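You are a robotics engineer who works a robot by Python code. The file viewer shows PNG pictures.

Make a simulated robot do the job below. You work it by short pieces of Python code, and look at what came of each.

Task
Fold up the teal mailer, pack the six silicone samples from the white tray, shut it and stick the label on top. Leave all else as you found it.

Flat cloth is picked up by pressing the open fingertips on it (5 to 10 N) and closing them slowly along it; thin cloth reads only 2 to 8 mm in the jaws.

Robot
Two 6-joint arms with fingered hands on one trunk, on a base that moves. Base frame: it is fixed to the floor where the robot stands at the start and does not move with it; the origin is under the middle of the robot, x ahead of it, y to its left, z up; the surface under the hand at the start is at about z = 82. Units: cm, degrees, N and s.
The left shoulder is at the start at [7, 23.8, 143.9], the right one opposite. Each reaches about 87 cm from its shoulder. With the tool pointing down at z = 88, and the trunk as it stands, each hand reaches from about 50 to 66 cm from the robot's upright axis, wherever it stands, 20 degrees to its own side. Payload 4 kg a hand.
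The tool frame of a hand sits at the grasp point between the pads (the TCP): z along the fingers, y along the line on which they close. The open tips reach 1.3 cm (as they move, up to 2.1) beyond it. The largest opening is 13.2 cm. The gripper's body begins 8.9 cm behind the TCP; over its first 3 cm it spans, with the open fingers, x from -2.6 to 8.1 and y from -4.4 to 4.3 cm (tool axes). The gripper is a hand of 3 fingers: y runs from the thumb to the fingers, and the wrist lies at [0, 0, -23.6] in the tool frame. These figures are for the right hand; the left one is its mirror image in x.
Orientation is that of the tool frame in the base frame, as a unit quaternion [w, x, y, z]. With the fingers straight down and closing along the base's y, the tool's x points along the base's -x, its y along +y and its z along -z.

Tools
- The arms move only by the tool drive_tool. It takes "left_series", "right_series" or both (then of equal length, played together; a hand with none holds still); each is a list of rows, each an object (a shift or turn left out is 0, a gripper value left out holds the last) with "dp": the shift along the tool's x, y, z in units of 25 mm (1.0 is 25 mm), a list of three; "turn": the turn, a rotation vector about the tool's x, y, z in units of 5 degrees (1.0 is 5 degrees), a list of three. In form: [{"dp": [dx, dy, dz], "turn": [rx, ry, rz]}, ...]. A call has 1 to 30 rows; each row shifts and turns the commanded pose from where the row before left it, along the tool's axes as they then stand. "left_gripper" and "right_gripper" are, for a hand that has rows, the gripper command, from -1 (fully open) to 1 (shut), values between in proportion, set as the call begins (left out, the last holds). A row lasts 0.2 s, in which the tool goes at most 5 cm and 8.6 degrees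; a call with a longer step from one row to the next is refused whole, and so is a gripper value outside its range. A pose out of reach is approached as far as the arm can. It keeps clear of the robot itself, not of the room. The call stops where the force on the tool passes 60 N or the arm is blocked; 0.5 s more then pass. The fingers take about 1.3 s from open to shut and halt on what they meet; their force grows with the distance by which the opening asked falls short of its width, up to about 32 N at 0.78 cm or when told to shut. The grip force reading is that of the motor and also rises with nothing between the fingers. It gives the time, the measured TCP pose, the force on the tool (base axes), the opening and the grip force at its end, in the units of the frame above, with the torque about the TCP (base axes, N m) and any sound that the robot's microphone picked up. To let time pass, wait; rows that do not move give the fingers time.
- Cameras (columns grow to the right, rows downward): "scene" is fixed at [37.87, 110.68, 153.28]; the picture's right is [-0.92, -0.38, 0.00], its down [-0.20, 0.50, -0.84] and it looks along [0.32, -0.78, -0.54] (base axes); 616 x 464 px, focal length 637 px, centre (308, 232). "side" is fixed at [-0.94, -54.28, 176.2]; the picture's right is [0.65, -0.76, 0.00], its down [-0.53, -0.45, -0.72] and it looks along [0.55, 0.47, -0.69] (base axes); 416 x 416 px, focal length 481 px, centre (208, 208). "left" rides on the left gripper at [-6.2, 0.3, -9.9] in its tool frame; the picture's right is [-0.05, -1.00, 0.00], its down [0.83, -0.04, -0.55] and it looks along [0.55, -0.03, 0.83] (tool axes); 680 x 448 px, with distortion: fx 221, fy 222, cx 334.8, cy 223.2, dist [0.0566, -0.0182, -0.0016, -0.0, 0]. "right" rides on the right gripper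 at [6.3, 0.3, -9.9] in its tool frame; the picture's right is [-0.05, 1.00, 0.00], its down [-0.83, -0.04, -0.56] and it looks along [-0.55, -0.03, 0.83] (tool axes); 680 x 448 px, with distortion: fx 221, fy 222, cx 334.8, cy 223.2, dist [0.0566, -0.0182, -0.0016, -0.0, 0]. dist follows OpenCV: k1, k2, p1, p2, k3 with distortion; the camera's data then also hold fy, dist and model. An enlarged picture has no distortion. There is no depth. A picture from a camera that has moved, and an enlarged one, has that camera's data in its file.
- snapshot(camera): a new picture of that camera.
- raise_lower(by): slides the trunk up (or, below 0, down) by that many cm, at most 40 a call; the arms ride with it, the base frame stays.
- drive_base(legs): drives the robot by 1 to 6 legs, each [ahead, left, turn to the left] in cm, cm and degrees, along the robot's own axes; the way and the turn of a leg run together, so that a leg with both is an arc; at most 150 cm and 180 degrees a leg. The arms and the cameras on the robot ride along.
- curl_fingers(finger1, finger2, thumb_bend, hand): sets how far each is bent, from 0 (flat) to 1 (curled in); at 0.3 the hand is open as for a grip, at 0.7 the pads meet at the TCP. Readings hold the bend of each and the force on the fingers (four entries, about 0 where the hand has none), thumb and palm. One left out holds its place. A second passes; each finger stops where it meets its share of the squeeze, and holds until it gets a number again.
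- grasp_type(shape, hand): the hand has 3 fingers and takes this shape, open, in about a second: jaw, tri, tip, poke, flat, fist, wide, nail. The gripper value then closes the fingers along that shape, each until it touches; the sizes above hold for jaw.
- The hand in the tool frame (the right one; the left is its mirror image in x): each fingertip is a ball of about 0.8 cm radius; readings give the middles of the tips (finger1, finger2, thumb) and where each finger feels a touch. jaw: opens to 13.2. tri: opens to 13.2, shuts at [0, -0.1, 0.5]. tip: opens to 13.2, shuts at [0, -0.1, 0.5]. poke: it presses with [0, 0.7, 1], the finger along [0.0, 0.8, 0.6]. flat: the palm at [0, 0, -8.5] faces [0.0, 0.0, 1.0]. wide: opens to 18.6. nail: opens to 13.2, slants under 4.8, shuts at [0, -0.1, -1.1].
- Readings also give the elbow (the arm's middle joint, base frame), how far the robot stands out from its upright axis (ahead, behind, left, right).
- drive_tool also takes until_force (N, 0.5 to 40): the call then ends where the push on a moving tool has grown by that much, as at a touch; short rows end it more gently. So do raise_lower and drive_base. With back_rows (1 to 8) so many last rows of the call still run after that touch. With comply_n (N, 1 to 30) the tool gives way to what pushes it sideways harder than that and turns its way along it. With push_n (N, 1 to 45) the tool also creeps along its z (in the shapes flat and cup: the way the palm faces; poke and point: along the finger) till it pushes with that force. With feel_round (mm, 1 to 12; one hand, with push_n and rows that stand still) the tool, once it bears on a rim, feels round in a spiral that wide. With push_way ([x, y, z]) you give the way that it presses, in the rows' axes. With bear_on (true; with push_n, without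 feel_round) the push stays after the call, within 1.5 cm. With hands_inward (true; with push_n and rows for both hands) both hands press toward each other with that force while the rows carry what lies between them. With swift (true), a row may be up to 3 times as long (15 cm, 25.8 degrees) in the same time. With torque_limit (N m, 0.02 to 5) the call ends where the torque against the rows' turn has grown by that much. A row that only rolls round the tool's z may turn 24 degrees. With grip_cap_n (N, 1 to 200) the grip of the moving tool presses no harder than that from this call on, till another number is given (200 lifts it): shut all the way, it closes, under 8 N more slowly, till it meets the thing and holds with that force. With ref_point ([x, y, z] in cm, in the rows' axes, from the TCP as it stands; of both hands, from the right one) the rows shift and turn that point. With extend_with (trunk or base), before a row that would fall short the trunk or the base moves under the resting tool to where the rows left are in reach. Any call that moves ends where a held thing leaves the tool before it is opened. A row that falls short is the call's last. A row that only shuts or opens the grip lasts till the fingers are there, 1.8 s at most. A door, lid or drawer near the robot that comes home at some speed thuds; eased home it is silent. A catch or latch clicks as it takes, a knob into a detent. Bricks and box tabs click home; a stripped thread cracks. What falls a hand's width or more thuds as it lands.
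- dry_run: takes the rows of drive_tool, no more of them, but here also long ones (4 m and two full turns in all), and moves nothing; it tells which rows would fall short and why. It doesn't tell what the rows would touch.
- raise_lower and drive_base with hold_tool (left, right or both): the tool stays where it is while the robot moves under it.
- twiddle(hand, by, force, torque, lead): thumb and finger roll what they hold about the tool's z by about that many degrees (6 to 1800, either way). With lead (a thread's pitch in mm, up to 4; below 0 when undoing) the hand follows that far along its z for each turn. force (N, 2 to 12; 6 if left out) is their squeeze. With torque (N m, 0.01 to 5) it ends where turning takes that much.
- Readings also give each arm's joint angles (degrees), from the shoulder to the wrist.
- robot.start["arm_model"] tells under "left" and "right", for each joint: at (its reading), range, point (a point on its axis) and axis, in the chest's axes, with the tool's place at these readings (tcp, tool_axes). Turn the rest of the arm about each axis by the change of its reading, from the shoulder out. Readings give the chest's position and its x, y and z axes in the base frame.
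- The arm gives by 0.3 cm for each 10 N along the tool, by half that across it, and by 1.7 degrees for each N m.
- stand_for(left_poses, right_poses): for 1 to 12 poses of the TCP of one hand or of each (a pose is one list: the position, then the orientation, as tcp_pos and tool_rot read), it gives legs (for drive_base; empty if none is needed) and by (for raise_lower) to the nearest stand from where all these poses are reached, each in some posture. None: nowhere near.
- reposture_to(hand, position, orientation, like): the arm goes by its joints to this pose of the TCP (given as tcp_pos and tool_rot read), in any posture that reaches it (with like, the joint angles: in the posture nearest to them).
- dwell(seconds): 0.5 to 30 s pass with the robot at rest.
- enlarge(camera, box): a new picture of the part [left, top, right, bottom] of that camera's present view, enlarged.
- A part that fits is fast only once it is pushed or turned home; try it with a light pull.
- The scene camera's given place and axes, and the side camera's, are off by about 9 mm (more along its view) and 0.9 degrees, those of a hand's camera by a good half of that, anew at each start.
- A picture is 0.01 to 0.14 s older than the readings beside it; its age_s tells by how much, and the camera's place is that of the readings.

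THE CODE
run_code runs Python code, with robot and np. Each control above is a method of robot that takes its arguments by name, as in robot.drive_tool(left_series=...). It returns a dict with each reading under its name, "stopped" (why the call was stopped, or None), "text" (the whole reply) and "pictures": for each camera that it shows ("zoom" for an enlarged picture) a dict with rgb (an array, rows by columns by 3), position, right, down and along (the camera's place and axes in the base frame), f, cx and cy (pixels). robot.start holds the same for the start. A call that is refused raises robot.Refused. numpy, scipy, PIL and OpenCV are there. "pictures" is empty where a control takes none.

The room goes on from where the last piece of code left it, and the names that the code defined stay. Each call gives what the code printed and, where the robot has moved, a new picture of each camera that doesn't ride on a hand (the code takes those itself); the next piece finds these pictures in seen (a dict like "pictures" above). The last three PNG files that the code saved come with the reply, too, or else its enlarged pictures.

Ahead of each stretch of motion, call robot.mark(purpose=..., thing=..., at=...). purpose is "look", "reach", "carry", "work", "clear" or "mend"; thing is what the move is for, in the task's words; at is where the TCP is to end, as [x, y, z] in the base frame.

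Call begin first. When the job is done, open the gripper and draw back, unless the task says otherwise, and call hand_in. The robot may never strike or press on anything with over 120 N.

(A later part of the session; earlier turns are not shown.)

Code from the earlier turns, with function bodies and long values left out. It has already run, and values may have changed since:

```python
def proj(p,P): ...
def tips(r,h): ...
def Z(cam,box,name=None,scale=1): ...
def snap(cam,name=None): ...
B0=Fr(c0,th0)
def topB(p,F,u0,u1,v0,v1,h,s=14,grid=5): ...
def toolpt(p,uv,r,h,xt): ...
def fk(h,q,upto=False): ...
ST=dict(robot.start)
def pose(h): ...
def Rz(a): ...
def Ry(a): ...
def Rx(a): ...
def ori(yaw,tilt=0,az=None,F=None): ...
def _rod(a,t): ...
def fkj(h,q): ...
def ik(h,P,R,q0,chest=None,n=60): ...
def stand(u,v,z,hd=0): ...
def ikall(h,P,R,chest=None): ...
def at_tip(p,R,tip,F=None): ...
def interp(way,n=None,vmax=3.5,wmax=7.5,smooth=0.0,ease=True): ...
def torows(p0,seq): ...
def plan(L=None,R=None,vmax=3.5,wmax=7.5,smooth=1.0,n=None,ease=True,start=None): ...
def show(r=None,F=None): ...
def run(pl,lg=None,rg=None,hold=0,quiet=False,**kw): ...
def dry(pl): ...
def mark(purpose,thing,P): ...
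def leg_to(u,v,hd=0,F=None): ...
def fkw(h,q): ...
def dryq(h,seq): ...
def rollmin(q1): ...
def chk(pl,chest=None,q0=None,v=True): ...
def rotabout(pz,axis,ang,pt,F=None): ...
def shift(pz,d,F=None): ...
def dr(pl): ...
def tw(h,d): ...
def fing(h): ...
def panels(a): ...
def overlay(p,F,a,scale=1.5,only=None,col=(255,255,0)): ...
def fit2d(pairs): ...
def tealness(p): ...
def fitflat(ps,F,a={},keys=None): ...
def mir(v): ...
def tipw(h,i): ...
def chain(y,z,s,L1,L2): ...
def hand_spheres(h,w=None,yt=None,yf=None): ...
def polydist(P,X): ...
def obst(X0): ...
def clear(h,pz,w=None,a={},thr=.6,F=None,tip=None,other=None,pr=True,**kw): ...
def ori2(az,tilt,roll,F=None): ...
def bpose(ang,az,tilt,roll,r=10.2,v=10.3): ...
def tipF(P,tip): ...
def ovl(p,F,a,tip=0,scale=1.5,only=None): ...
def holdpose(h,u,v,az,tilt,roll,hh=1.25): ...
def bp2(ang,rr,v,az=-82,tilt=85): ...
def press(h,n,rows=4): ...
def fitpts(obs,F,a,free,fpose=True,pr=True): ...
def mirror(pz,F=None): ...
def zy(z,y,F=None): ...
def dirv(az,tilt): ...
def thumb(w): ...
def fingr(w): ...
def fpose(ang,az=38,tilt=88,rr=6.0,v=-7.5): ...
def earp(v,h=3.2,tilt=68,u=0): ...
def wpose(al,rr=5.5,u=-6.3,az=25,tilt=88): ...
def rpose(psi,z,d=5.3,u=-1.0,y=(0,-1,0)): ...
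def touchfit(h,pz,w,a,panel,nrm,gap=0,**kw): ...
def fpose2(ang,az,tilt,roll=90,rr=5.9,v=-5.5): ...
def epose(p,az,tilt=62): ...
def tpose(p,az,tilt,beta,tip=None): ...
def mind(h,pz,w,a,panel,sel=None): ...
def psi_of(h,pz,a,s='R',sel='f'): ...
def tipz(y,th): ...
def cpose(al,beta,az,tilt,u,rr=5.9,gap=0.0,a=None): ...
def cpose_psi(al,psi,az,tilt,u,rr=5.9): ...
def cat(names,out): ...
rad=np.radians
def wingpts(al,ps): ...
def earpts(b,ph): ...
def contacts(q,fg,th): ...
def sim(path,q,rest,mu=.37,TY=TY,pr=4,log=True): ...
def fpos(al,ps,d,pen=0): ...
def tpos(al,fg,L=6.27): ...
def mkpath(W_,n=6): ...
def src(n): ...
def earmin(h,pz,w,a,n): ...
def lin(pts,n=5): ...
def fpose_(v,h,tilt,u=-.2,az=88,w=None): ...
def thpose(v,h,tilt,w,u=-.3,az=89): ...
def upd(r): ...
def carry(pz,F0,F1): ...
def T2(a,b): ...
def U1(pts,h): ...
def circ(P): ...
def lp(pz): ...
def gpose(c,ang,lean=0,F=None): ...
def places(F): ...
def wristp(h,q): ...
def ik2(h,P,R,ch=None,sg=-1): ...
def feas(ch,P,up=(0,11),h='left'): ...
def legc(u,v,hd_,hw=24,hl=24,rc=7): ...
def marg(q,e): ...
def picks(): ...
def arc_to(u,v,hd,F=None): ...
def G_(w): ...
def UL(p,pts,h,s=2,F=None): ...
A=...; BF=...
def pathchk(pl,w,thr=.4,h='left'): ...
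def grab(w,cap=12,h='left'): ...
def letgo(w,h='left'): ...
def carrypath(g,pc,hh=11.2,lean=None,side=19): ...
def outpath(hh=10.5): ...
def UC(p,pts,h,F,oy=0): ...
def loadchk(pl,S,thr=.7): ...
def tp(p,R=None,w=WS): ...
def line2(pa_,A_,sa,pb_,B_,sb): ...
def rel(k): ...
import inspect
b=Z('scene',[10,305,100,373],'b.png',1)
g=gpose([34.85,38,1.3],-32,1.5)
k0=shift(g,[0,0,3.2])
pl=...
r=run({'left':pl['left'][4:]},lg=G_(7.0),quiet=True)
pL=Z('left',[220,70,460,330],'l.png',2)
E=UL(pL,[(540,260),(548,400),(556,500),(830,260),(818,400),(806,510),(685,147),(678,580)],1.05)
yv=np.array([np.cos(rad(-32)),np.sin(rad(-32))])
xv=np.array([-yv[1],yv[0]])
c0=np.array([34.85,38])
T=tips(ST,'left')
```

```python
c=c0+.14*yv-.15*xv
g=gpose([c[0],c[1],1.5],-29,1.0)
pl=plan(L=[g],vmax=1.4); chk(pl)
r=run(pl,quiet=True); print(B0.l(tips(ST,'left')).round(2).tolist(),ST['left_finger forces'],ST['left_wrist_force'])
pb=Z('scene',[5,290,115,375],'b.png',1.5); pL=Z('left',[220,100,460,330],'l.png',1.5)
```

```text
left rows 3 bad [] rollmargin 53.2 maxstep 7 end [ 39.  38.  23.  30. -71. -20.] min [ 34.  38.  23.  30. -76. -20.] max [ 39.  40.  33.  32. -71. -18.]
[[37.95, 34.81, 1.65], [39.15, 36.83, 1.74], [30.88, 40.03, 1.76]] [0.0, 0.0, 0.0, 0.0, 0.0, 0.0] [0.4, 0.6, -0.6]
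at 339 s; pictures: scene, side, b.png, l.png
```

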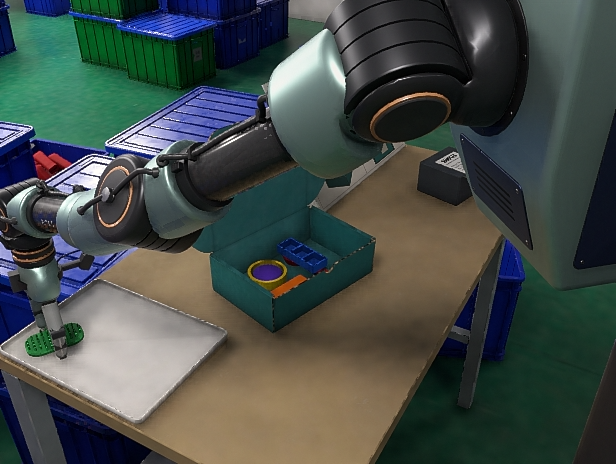

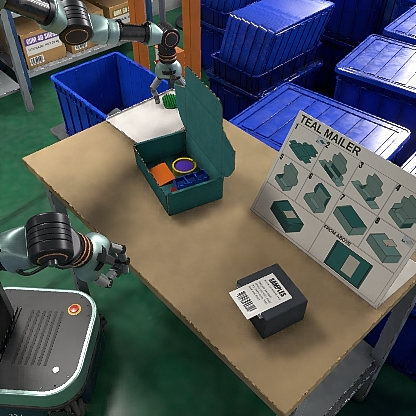

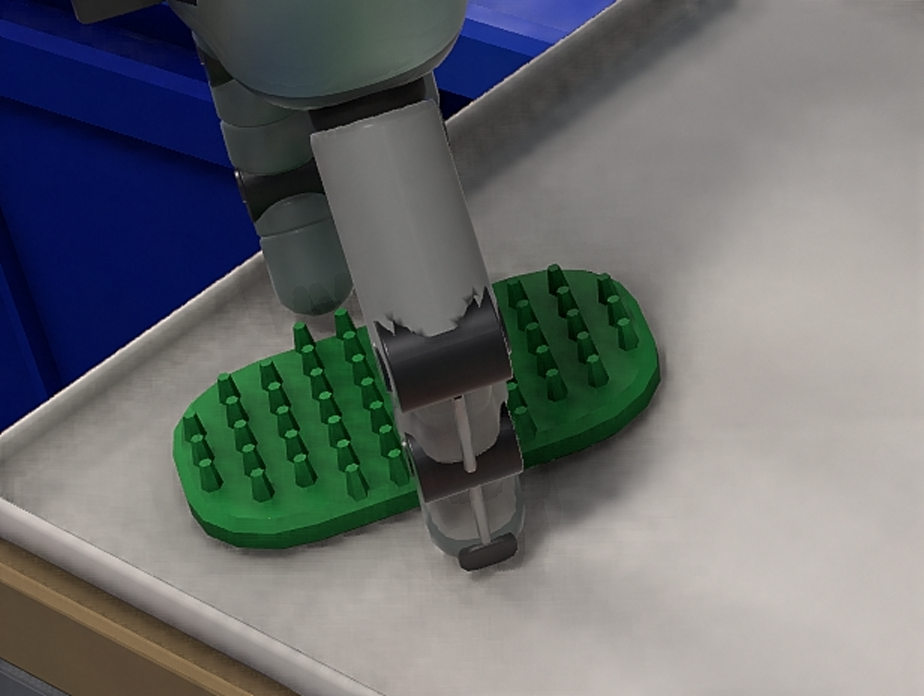

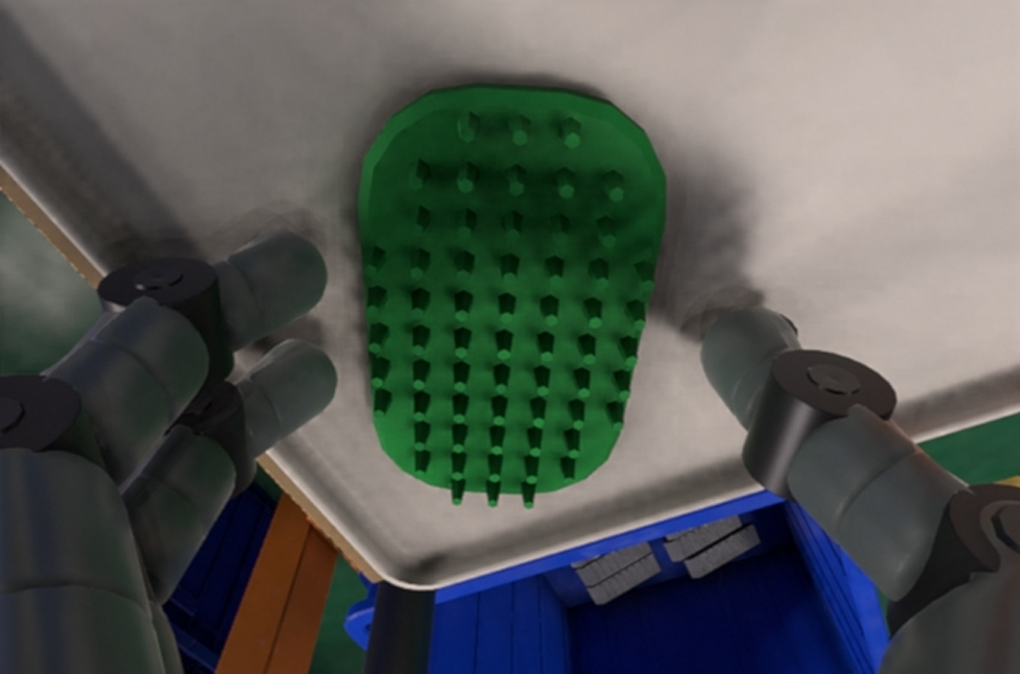

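```python
print(thumb(7),thumb(5.2),fingr(7),fingr(5.2))
r=run(plan(L=[shift(pose('left'),[.15,-.1,-.42],B0)],n=1),quiet=True); print(B0.l(tips(ST,'left')).round(2).tolist(),ST['left_finger forces'],ST['left_wrist_force'])
if max(ST['left_finger forces'])<2:
    grab(5.1,9); print(B0.l(tips(ST,'left')).round(2).tolist(),ST['left_wrist_force'])
pb=Z('scene',[5,290,115,375],'b.png',1.5); pL=Z('left',[220,100,460,330],'l.png',1.5)
```

```text
[ 0.   -4.37  0.41] [ 0.   -3.47  0.39] [0.   4.3  0.55] [0.   3.4  0.54]
[[38.15, 34.65, 1.28], [39.43, 36.67, 1.28], [31.16, 39.87, 1.28]] [1.8, 0.2, 0.0, 0.0, 0.1, 0.0] [-0.2, 0.9, 1.1]
grab 5.03 [2.1, 1.3, 0.1, 0.0, 3.6, 0.0] None
[[37.22, 35.05, 1.5], [38.32, 37.14, 1.4], [31.81, 39.38, 1.47]] [0.4, 0.4, 4.0]
at 340 s; pictures: scene, side, b.png, l.png
```

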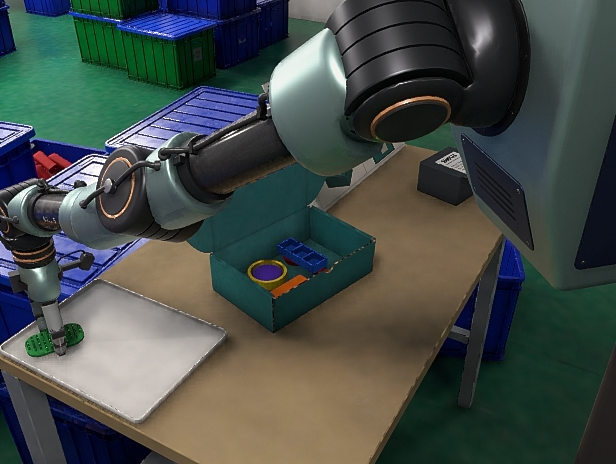

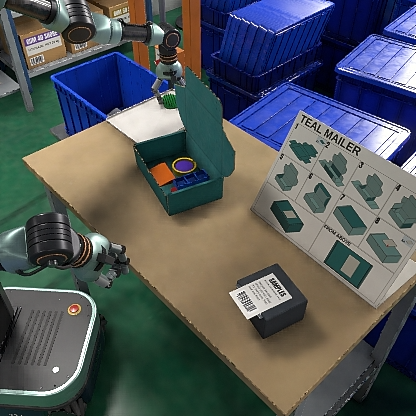

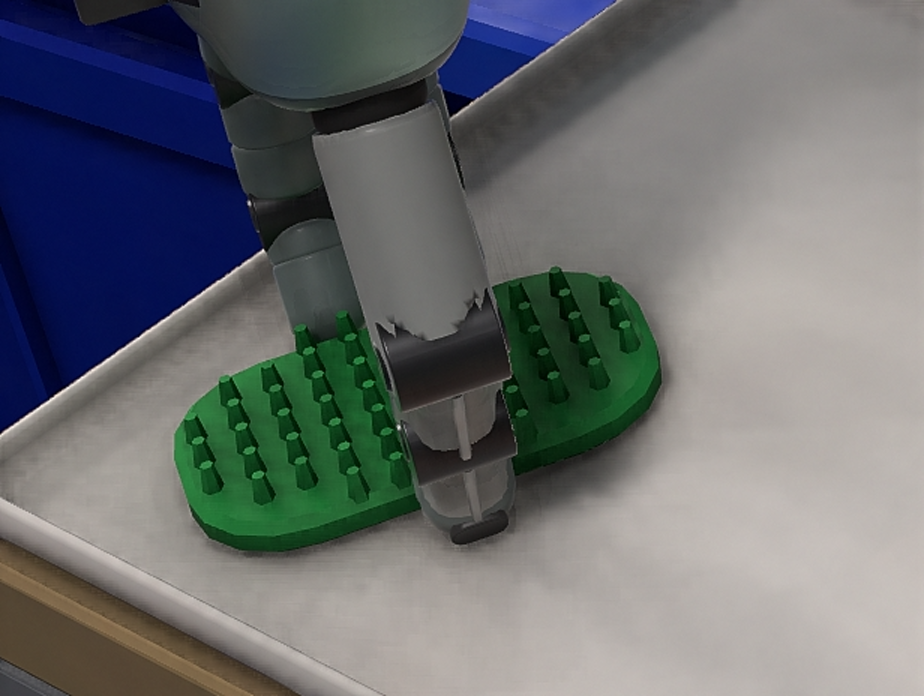

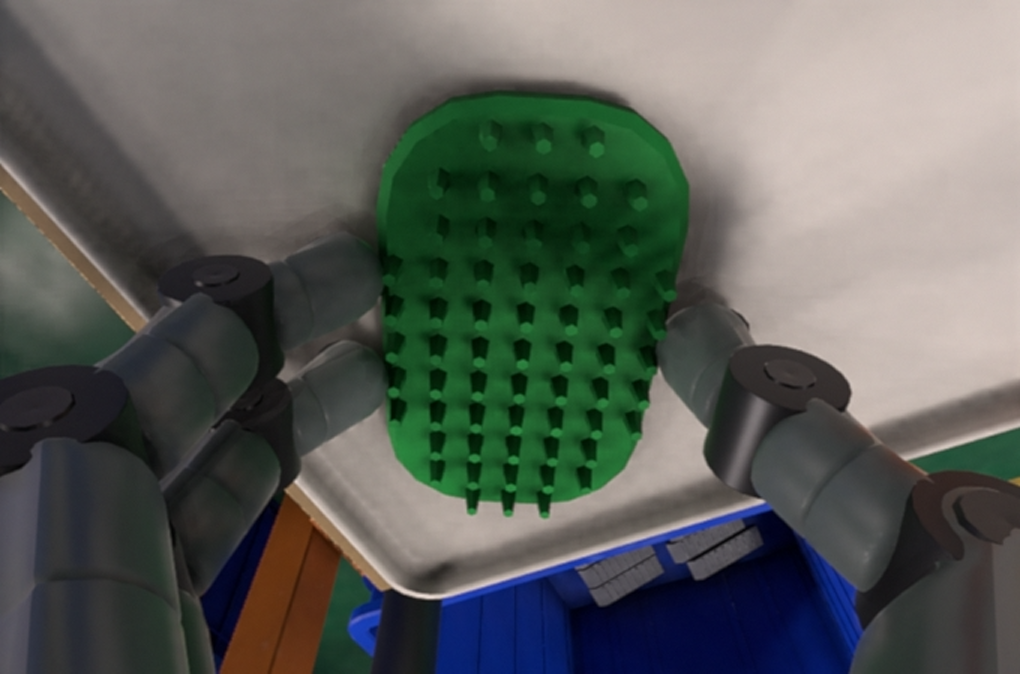

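```python
pc=gpose([0.2,3.6,3.15],-90,3,BF)
mark('carry','green silicone sample',pc[0])
r=run(plan(L=[shift(pose('left'),[0,0,1.8])],vmax=.8),quiet=True); print(B0.l(tips(ST,'left')).round(2).tolist(),ST['left_finger forces'],ST['left_wrist_force'],ST['left_gripper_width'])
pb=Z('scene',[5,290,115,375],'b.png',1.5); pL=Z('left',[220,100,460,330],'l.png',1.5)
```

```text
[[37.15, 35.19, 2.96], [38.24, 37.25, 2.96], [31.85, 39.5, 3.03]] [4.0, 3.9, 0.1, 0.0, 7.9, 0.0] [0.4, 0.2, -0.1] 4.93
at 341 s; pictures: scene, side, b.png, l.png
```

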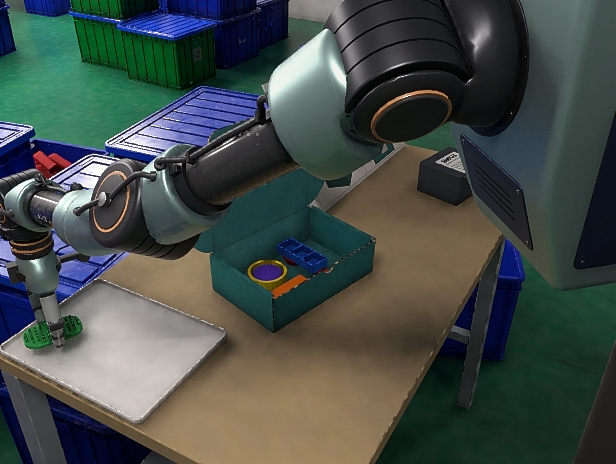

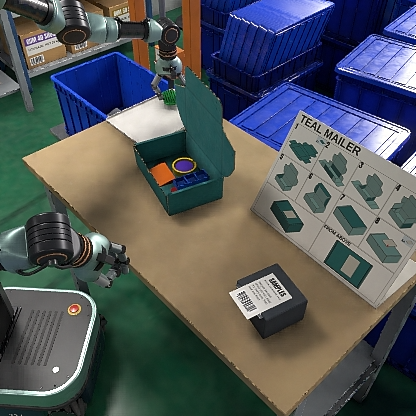

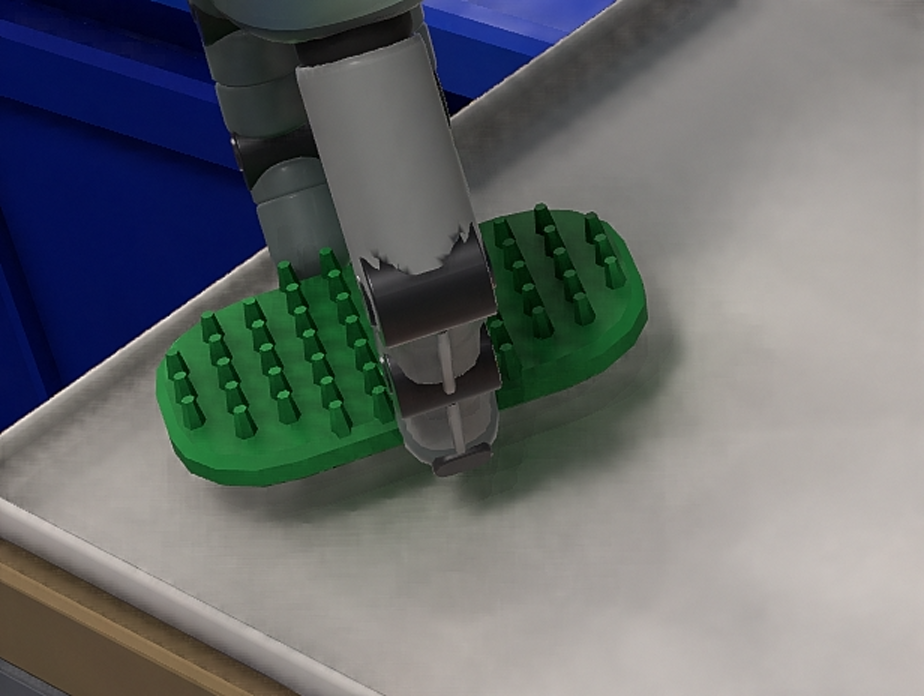

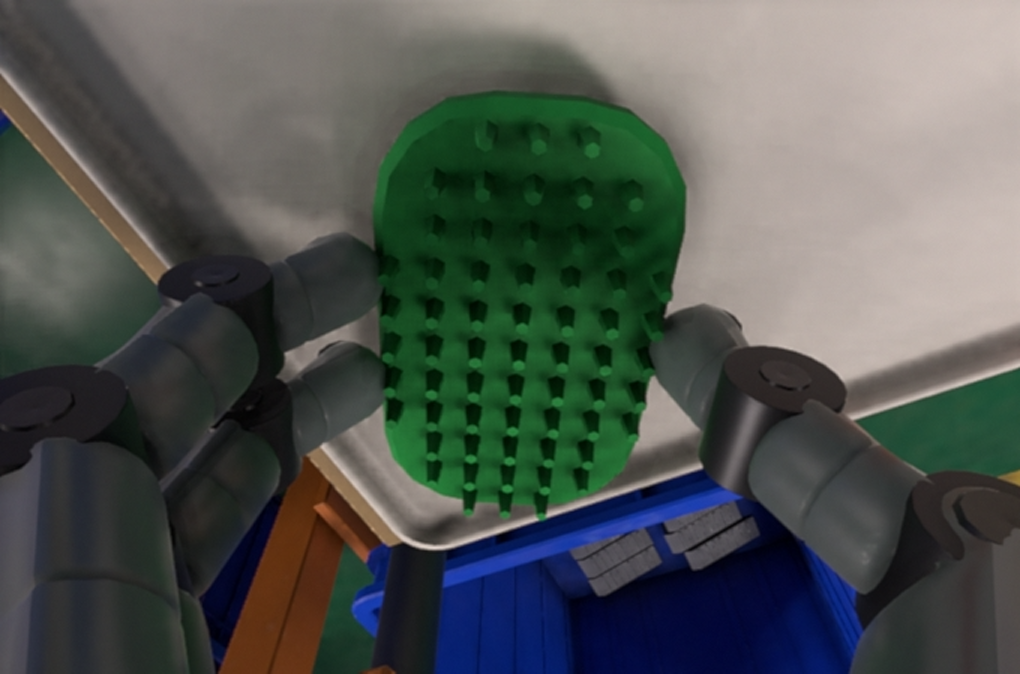

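```python
pc=gpose([2.0,3.9,3.2],-90,3,BF)
P,R=pose('left')
pl=plan(L=[(B0.w([32,36,6.5]),R),(B0.w([21,30,11]),gpose([0,0,0],-52,2)[1]),(BF.w([-0.8,16,11.8]),gpose([0,0,0],-85,3)[1]),(BF.w([0,5,11.5]),pc[1]),(BF.w([1.5,3.9,7]),pc[1]),pc],vmax=3.4,smooth=1.1)
chk(pl); pathchk(pl,5.0,.7); dr(pl)
loadchk(pl,[(x,y,1.1,.6) for x in(-4.2,0,4.2) for y in(-2.1,2.1)])
print(clear('left',pc,6.0,A,pr=False,thr=1.5))
```

```text
left rows 17 bad [] rollmargin 12.0 maxstep 15 end [ 21.   2.  75.   0. -93. -60.] min [   4.    2.   42.    0. -110.  -60.] max [ 28.  44. 103.  42. -80.  -3.]
    0 {'items': ('f1tip', 0.4)}
dry {}
{'wL': ('th2', 1.4), 'rL': ('th2', 1.0), 'iL': ('th2', 1.0)}
at 341 s; pictures: scene, side
```

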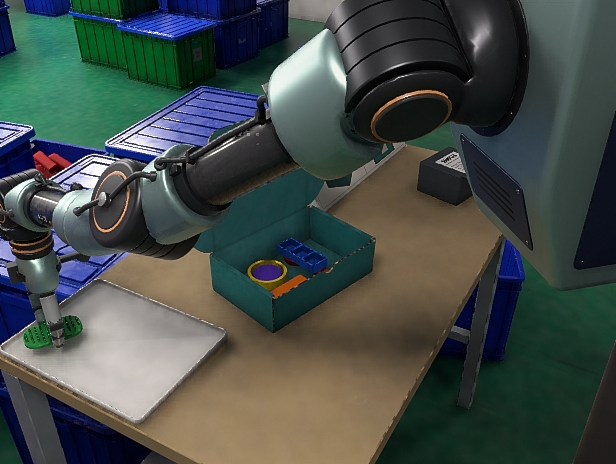

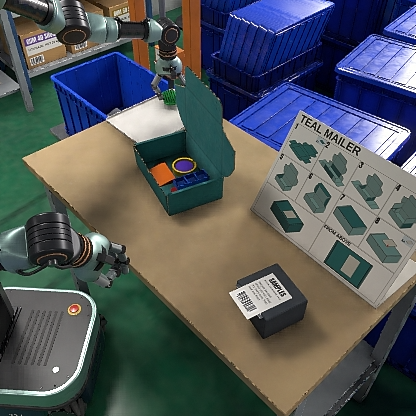

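```python
mark('carry','green silicone sample',pc[0]); r=run(pl)
p=snap('left','l.png'); Z('side',[140,115,235,210],'a.png',1.3); Z('scene',[230,200,370,320],'b.png',1.3)
```

```text
stopped: None | ['time: 345.5', "left joints allow a turn about the tool's z of: [110.0, -230.0]"]
left tcp [2.03 4.14 3.83] z [ 0.05 -0.   -1.  ] y [ 0.01 -1.    0.  ] F [-0.14  0.59 -0.8 ] w 4.92 gf 9.1 ff [4.1, 3.9, 0.0, 0.0, 7.9, 0.1]
    tips [[0.92, 0.91, 3.29], [3.25, 0.9, 3.38], [2.07, 7.57, 3.41]] q [20.0, 2.0, 77.0, 1.0, -94.0, -60.0]
right tcp [-28.83 -36.89  15.49] z [ 0.47  0.23 -0.85] y [0.57 0.66 0.5 ] F [ 0.41 -0.7   0.7 ] w 0.0 gf 31.7 ff [0.0, 0.0, 0.0, 0.0, 0.0, 0.0]
    tips [[-29.65, -36.15, 15.06], [-27.96, -37.78, 15.49], [-28.65, -36.68, 15.83]] q [0.0, 30.0, 111.0, 54.0, -85.0, -63.0]
at 346 s; pictures: scene, side, l.png, a.png, b.png
```

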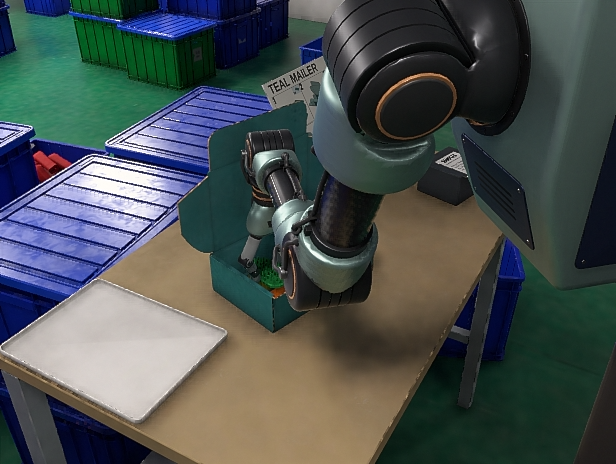

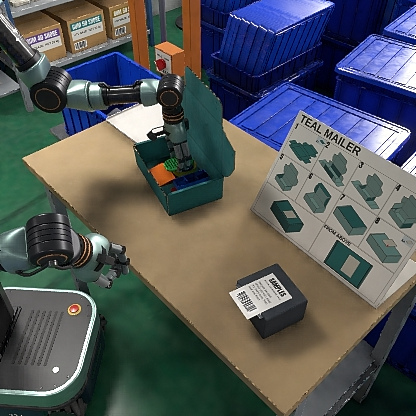

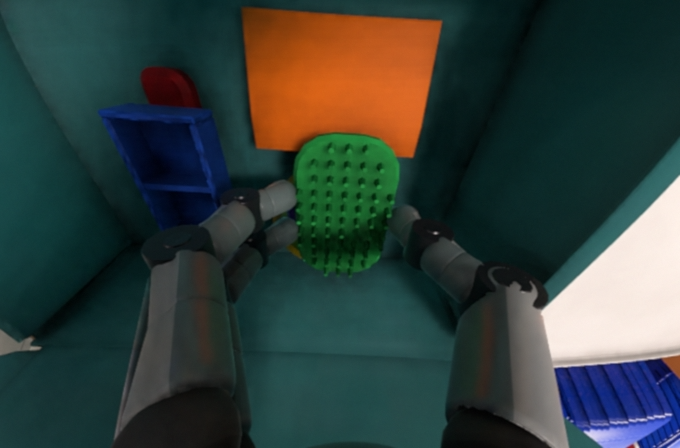

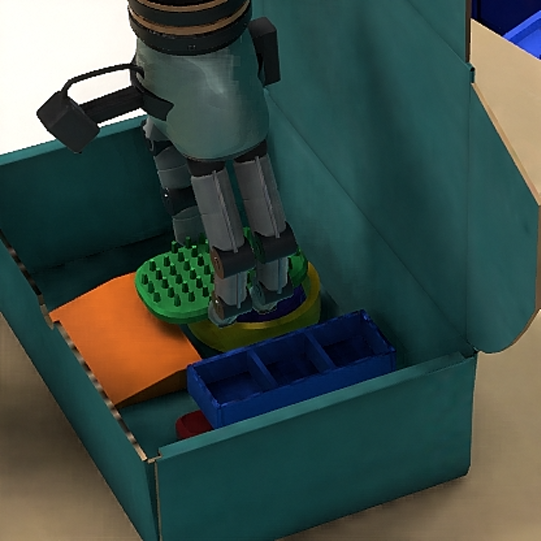

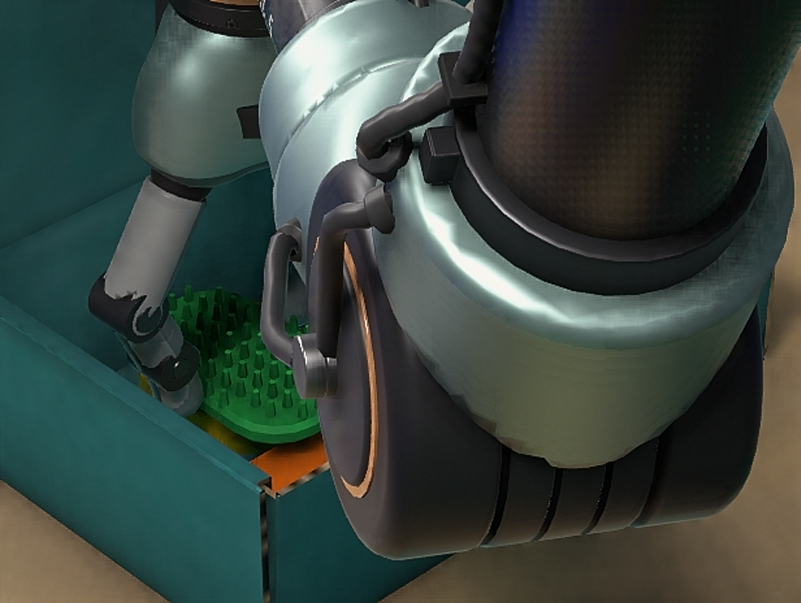

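```python
r=run(plan(L=[shift(pose('left'),[.1,0,-.28])],n=1),quiet=True); print(ST['left_wrist_force'],ST['left_finger forces'])
mark('clear','green silicone sample',outpath(11)[-1][0]); letgo(5.9); print(ST['left_finger forces'])
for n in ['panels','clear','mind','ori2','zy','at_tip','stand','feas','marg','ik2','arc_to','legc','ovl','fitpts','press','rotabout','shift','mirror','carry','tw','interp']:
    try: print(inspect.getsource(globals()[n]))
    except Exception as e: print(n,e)
print(A)
Z('side',[140,115,235,210],'a.png',1.3); Z('side',[250,105,416,310],'c.png',2.4)
```

```text
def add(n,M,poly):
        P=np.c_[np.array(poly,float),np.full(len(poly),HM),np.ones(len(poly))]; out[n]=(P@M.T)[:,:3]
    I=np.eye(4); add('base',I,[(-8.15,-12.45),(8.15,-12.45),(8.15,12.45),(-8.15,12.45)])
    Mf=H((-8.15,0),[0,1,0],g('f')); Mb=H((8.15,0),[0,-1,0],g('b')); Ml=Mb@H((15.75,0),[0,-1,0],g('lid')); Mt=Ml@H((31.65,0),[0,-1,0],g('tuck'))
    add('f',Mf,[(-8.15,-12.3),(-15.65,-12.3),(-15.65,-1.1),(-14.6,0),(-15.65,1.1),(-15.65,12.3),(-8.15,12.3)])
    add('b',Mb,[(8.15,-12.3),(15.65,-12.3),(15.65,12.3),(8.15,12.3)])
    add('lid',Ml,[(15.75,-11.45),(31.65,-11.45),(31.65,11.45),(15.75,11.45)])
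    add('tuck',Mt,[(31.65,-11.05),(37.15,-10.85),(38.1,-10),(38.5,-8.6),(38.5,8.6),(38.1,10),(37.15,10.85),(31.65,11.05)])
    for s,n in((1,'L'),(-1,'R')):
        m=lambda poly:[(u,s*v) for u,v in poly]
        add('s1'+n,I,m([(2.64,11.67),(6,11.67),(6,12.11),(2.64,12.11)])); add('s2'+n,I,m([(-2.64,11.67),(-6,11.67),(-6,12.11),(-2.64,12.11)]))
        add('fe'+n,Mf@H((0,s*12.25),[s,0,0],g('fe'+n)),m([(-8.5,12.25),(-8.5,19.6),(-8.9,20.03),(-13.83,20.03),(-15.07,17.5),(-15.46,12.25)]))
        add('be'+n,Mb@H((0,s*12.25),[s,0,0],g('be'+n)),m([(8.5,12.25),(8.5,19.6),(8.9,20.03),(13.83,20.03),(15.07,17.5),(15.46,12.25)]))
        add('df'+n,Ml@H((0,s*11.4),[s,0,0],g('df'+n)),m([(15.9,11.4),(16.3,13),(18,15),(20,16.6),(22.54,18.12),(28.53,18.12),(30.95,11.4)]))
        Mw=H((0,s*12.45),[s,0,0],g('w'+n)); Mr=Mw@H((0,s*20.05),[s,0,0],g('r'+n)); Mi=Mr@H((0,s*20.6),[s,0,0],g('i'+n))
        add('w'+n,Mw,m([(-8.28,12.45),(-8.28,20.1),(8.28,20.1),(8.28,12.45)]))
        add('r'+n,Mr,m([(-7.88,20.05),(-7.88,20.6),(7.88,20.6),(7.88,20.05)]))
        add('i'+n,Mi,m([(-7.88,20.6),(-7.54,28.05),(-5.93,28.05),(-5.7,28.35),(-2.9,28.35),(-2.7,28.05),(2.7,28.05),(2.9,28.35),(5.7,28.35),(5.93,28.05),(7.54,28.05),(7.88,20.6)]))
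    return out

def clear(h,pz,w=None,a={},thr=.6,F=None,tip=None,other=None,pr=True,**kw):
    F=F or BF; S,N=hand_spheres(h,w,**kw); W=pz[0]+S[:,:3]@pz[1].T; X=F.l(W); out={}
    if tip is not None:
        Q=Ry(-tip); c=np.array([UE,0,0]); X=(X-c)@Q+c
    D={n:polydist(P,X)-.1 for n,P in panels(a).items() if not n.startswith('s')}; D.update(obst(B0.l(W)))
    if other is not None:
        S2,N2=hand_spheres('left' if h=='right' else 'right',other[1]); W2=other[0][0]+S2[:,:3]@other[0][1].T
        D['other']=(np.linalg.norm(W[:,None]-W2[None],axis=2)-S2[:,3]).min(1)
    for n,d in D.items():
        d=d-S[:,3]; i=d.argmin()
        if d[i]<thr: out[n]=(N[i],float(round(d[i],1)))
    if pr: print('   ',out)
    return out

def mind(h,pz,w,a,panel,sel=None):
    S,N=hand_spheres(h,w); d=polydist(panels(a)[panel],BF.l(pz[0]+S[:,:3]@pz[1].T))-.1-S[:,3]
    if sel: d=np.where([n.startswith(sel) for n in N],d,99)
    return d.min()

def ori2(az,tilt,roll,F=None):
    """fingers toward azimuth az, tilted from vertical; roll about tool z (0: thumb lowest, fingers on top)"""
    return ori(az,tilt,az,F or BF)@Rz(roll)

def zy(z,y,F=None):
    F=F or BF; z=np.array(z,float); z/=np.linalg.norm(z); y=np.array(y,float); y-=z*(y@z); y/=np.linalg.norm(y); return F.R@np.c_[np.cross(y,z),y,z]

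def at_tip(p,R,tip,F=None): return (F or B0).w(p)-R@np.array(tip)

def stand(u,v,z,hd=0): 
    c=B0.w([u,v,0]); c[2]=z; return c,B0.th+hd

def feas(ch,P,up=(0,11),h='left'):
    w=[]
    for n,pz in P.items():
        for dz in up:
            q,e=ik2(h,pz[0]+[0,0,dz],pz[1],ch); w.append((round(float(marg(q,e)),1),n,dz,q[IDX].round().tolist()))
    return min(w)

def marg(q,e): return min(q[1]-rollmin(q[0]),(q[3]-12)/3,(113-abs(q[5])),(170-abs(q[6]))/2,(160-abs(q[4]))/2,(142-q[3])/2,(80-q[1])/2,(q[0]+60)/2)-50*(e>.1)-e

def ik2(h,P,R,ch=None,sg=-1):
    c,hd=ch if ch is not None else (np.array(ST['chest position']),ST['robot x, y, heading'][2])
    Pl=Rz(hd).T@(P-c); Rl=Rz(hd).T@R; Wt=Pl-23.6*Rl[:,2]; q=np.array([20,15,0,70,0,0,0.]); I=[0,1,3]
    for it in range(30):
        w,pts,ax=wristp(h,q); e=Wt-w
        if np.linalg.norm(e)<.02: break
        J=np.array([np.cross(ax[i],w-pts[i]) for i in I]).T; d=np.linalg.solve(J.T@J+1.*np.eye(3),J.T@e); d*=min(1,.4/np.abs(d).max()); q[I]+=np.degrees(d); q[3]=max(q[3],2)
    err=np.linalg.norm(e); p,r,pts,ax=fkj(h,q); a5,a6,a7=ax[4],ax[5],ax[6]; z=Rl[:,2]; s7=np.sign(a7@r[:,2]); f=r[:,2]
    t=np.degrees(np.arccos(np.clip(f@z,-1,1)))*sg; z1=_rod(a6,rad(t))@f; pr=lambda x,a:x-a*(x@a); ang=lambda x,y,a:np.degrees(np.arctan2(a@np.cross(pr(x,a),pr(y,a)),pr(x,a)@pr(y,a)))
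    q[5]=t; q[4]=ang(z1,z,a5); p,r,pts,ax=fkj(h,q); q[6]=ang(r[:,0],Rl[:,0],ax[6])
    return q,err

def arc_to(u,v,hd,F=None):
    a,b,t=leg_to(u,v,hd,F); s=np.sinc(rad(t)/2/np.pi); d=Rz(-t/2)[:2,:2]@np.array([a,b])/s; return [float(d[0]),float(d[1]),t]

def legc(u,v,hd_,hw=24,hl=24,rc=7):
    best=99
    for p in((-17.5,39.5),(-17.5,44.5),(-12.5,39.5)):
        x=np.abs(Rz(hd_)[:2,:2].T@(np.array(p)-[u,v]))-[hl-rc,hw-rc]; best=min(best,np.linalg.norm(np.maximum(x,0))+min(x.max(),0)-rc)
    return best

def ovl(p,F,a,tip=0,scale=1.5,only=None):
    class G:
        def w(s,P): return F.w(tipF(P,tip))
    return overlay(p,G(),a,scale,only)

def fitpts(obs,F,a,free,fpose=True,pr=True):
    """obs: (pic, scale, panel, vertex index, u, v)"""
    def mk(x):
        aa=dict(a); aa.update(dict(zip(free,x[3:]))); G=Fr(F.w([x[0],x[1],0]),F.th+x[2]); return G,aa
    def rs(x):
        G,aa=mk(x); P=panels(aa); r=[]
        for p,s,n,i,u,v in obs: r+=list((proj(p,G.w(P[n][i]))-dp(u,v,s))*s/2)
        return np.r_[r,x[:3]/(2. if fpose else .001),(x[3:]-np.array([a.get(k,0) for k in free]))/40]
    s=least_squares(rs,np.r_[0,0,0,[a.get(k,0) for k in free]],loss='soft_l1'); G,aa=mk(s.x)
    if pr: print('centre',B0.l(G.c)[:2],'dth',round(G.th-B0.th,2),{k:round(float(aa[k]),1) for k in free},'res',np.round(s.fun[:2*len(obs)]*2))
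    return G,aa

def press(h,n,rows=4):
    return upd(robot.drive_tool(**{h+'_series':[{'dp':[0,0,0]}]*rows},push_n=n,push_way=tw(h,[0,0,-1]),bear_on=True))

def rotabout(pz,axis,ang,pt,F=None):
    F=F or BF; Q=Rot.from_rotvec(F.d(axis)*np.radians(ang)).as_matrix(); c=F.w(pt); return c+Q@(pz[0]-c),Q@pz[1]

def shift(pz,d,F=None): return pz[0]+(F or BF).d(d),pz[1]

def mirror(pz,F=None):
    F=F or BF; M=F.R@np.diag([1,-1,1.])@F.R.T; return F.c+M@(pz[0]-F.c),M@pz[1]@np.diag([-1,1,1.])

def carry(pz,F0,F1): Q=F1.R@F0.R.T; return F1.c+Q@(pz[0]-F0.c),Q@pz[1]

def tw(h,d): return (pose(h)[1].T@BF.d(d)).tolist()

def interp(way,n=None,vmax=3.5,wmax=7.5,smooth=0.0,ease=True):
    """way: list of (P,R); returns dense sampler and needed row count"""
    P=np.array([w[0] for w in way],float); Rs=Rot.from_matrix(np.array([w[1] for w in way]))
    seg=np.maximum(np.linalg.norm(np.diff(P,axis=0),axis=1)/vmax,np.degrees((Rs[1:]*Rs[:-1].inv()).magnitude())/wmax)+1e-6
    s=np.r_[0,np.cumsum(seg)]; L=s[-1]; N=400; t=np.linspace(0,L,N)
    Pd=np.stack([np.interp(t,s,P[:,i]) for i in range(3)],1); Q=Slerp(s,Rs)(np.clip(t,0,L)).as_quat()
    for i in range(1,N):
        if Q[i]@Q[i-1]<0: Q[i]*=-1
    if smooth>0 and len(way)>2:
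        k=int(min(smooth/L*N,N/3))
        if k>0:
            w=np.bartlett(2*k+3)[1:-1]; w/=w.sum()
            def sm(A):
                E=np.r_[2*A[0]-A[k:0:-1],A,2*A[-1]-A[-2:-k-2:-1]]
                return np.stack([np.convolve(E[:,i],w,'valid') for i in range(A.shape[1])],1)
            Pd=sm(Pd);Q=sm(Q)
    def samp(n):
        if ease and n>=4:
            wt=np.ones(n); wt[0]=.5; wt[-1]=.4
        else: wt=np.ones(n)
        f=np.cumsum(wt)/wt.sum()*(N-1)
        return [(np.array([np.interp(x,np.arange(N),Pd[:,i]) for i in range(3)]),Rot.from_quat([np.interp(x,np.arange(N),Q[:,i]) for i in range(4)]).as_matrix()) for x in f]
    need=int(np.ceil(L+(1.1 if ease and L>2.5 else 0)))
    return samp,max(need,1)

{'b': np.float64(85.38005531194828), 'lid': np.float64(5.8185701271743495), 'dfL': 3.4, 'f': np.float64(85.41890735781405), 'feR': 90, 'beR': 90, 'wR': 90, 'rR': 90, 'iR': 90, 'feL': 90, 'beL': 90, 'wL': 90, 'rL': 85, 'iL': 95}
at 347 s; pictures: scene, side, a.png, c.png
```

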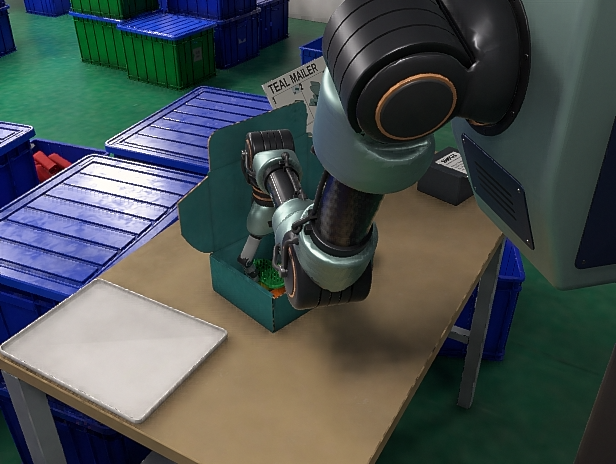

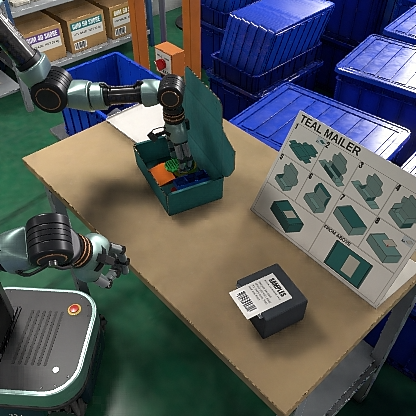

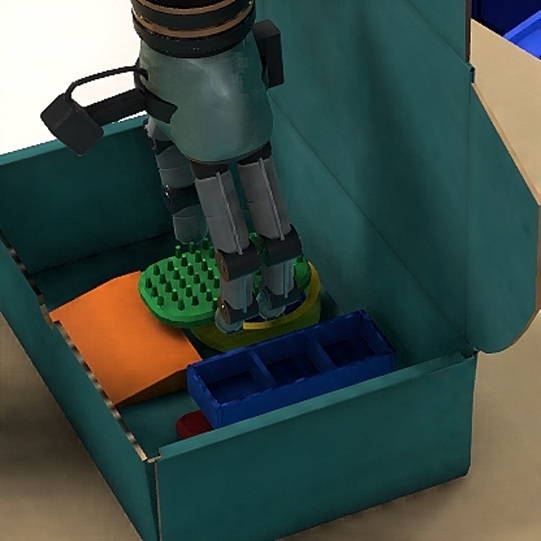

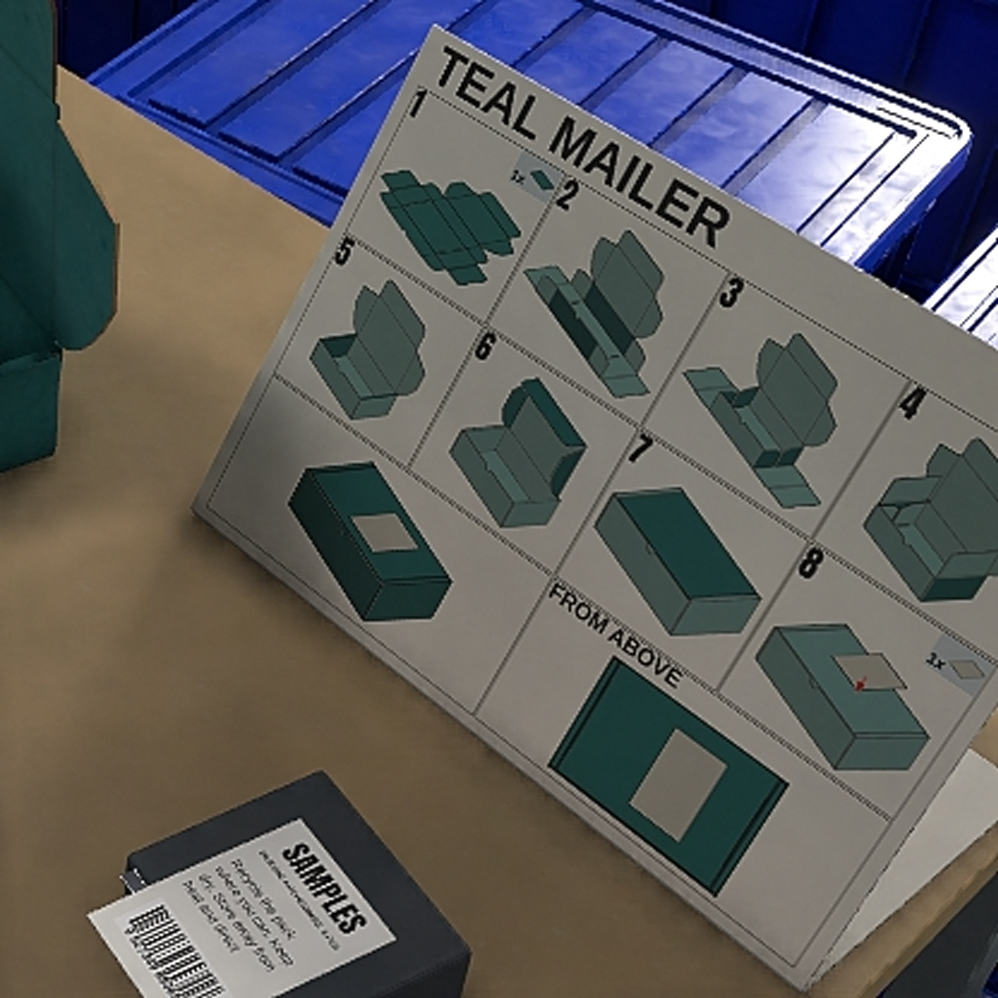

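```python
pc1=Z('side',[335,228,390,294],'c.png',2); pc2=Z('side',[292,192,332,238],'d.png',1.5); pc3=Z('side',[370,222,416,272],'e.png',1.5)
```

```text
at 347 s; pictures: c.png, d.png, e.png
```

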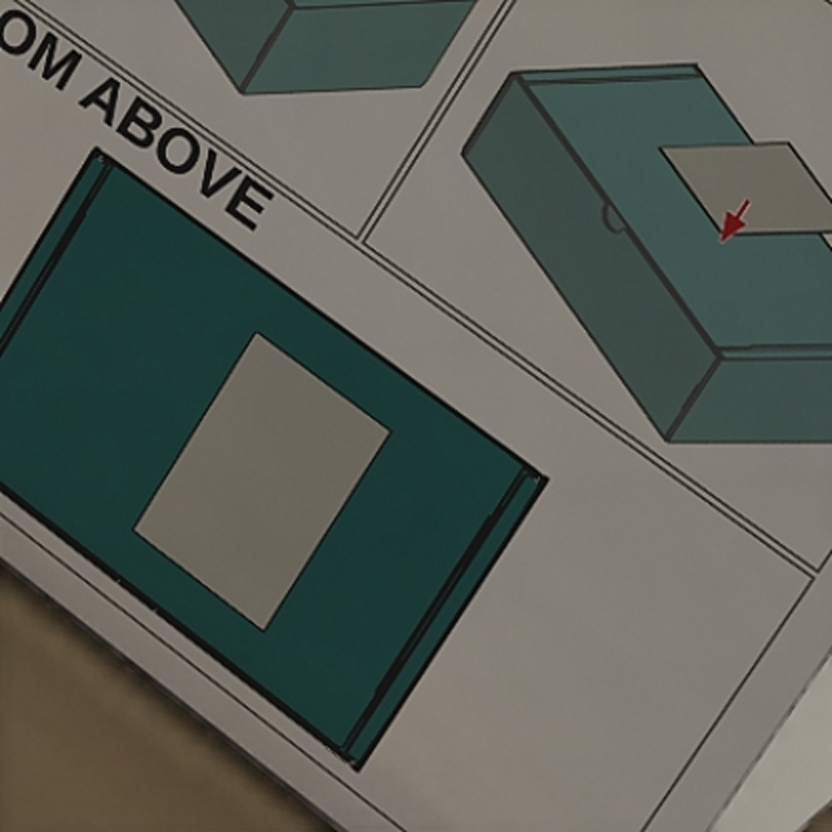

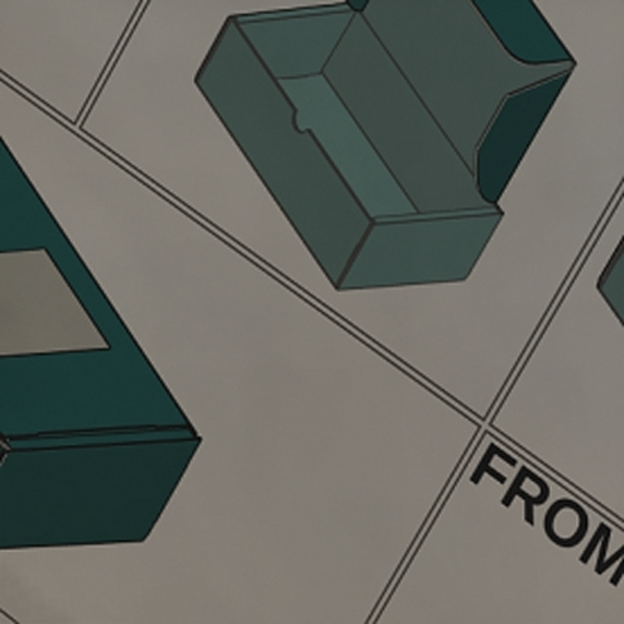

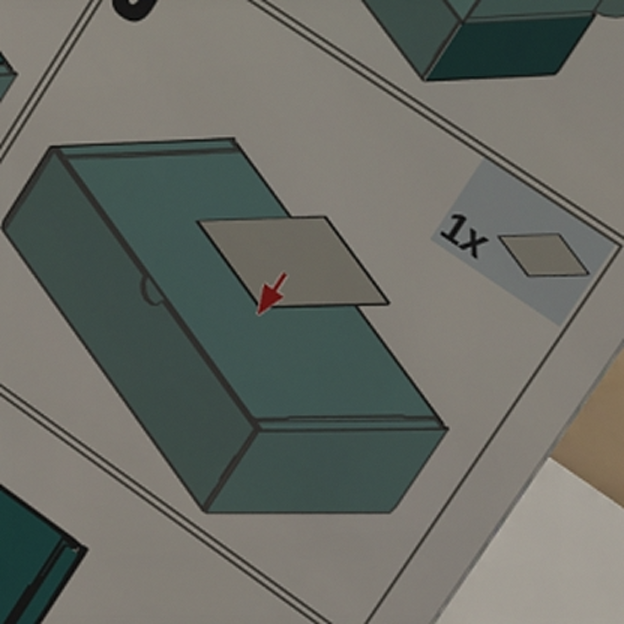

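```python
import cv2
pc1=Z('side',[335,232,391,298],None,1)
# pixel coords from earlier 2x picture (same camera, box 335,228,390,294)
pc1=Z('side',[335,228,390,294],None,2)
pcw=Z('side',[332,232,392,296],'c.png',2)
```

```text
at 347 s; pictures: c.png
```

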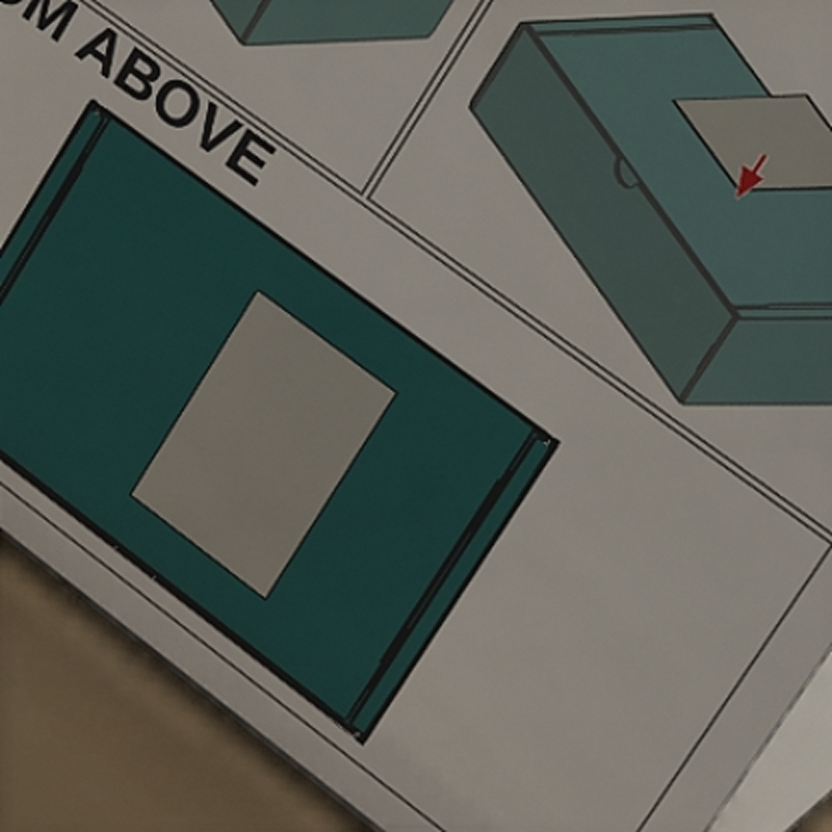

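```python
pcw=Z('side',[325,230,390,295],'c.png',2)
```

```text
at 347 s; pictures: c.png
```

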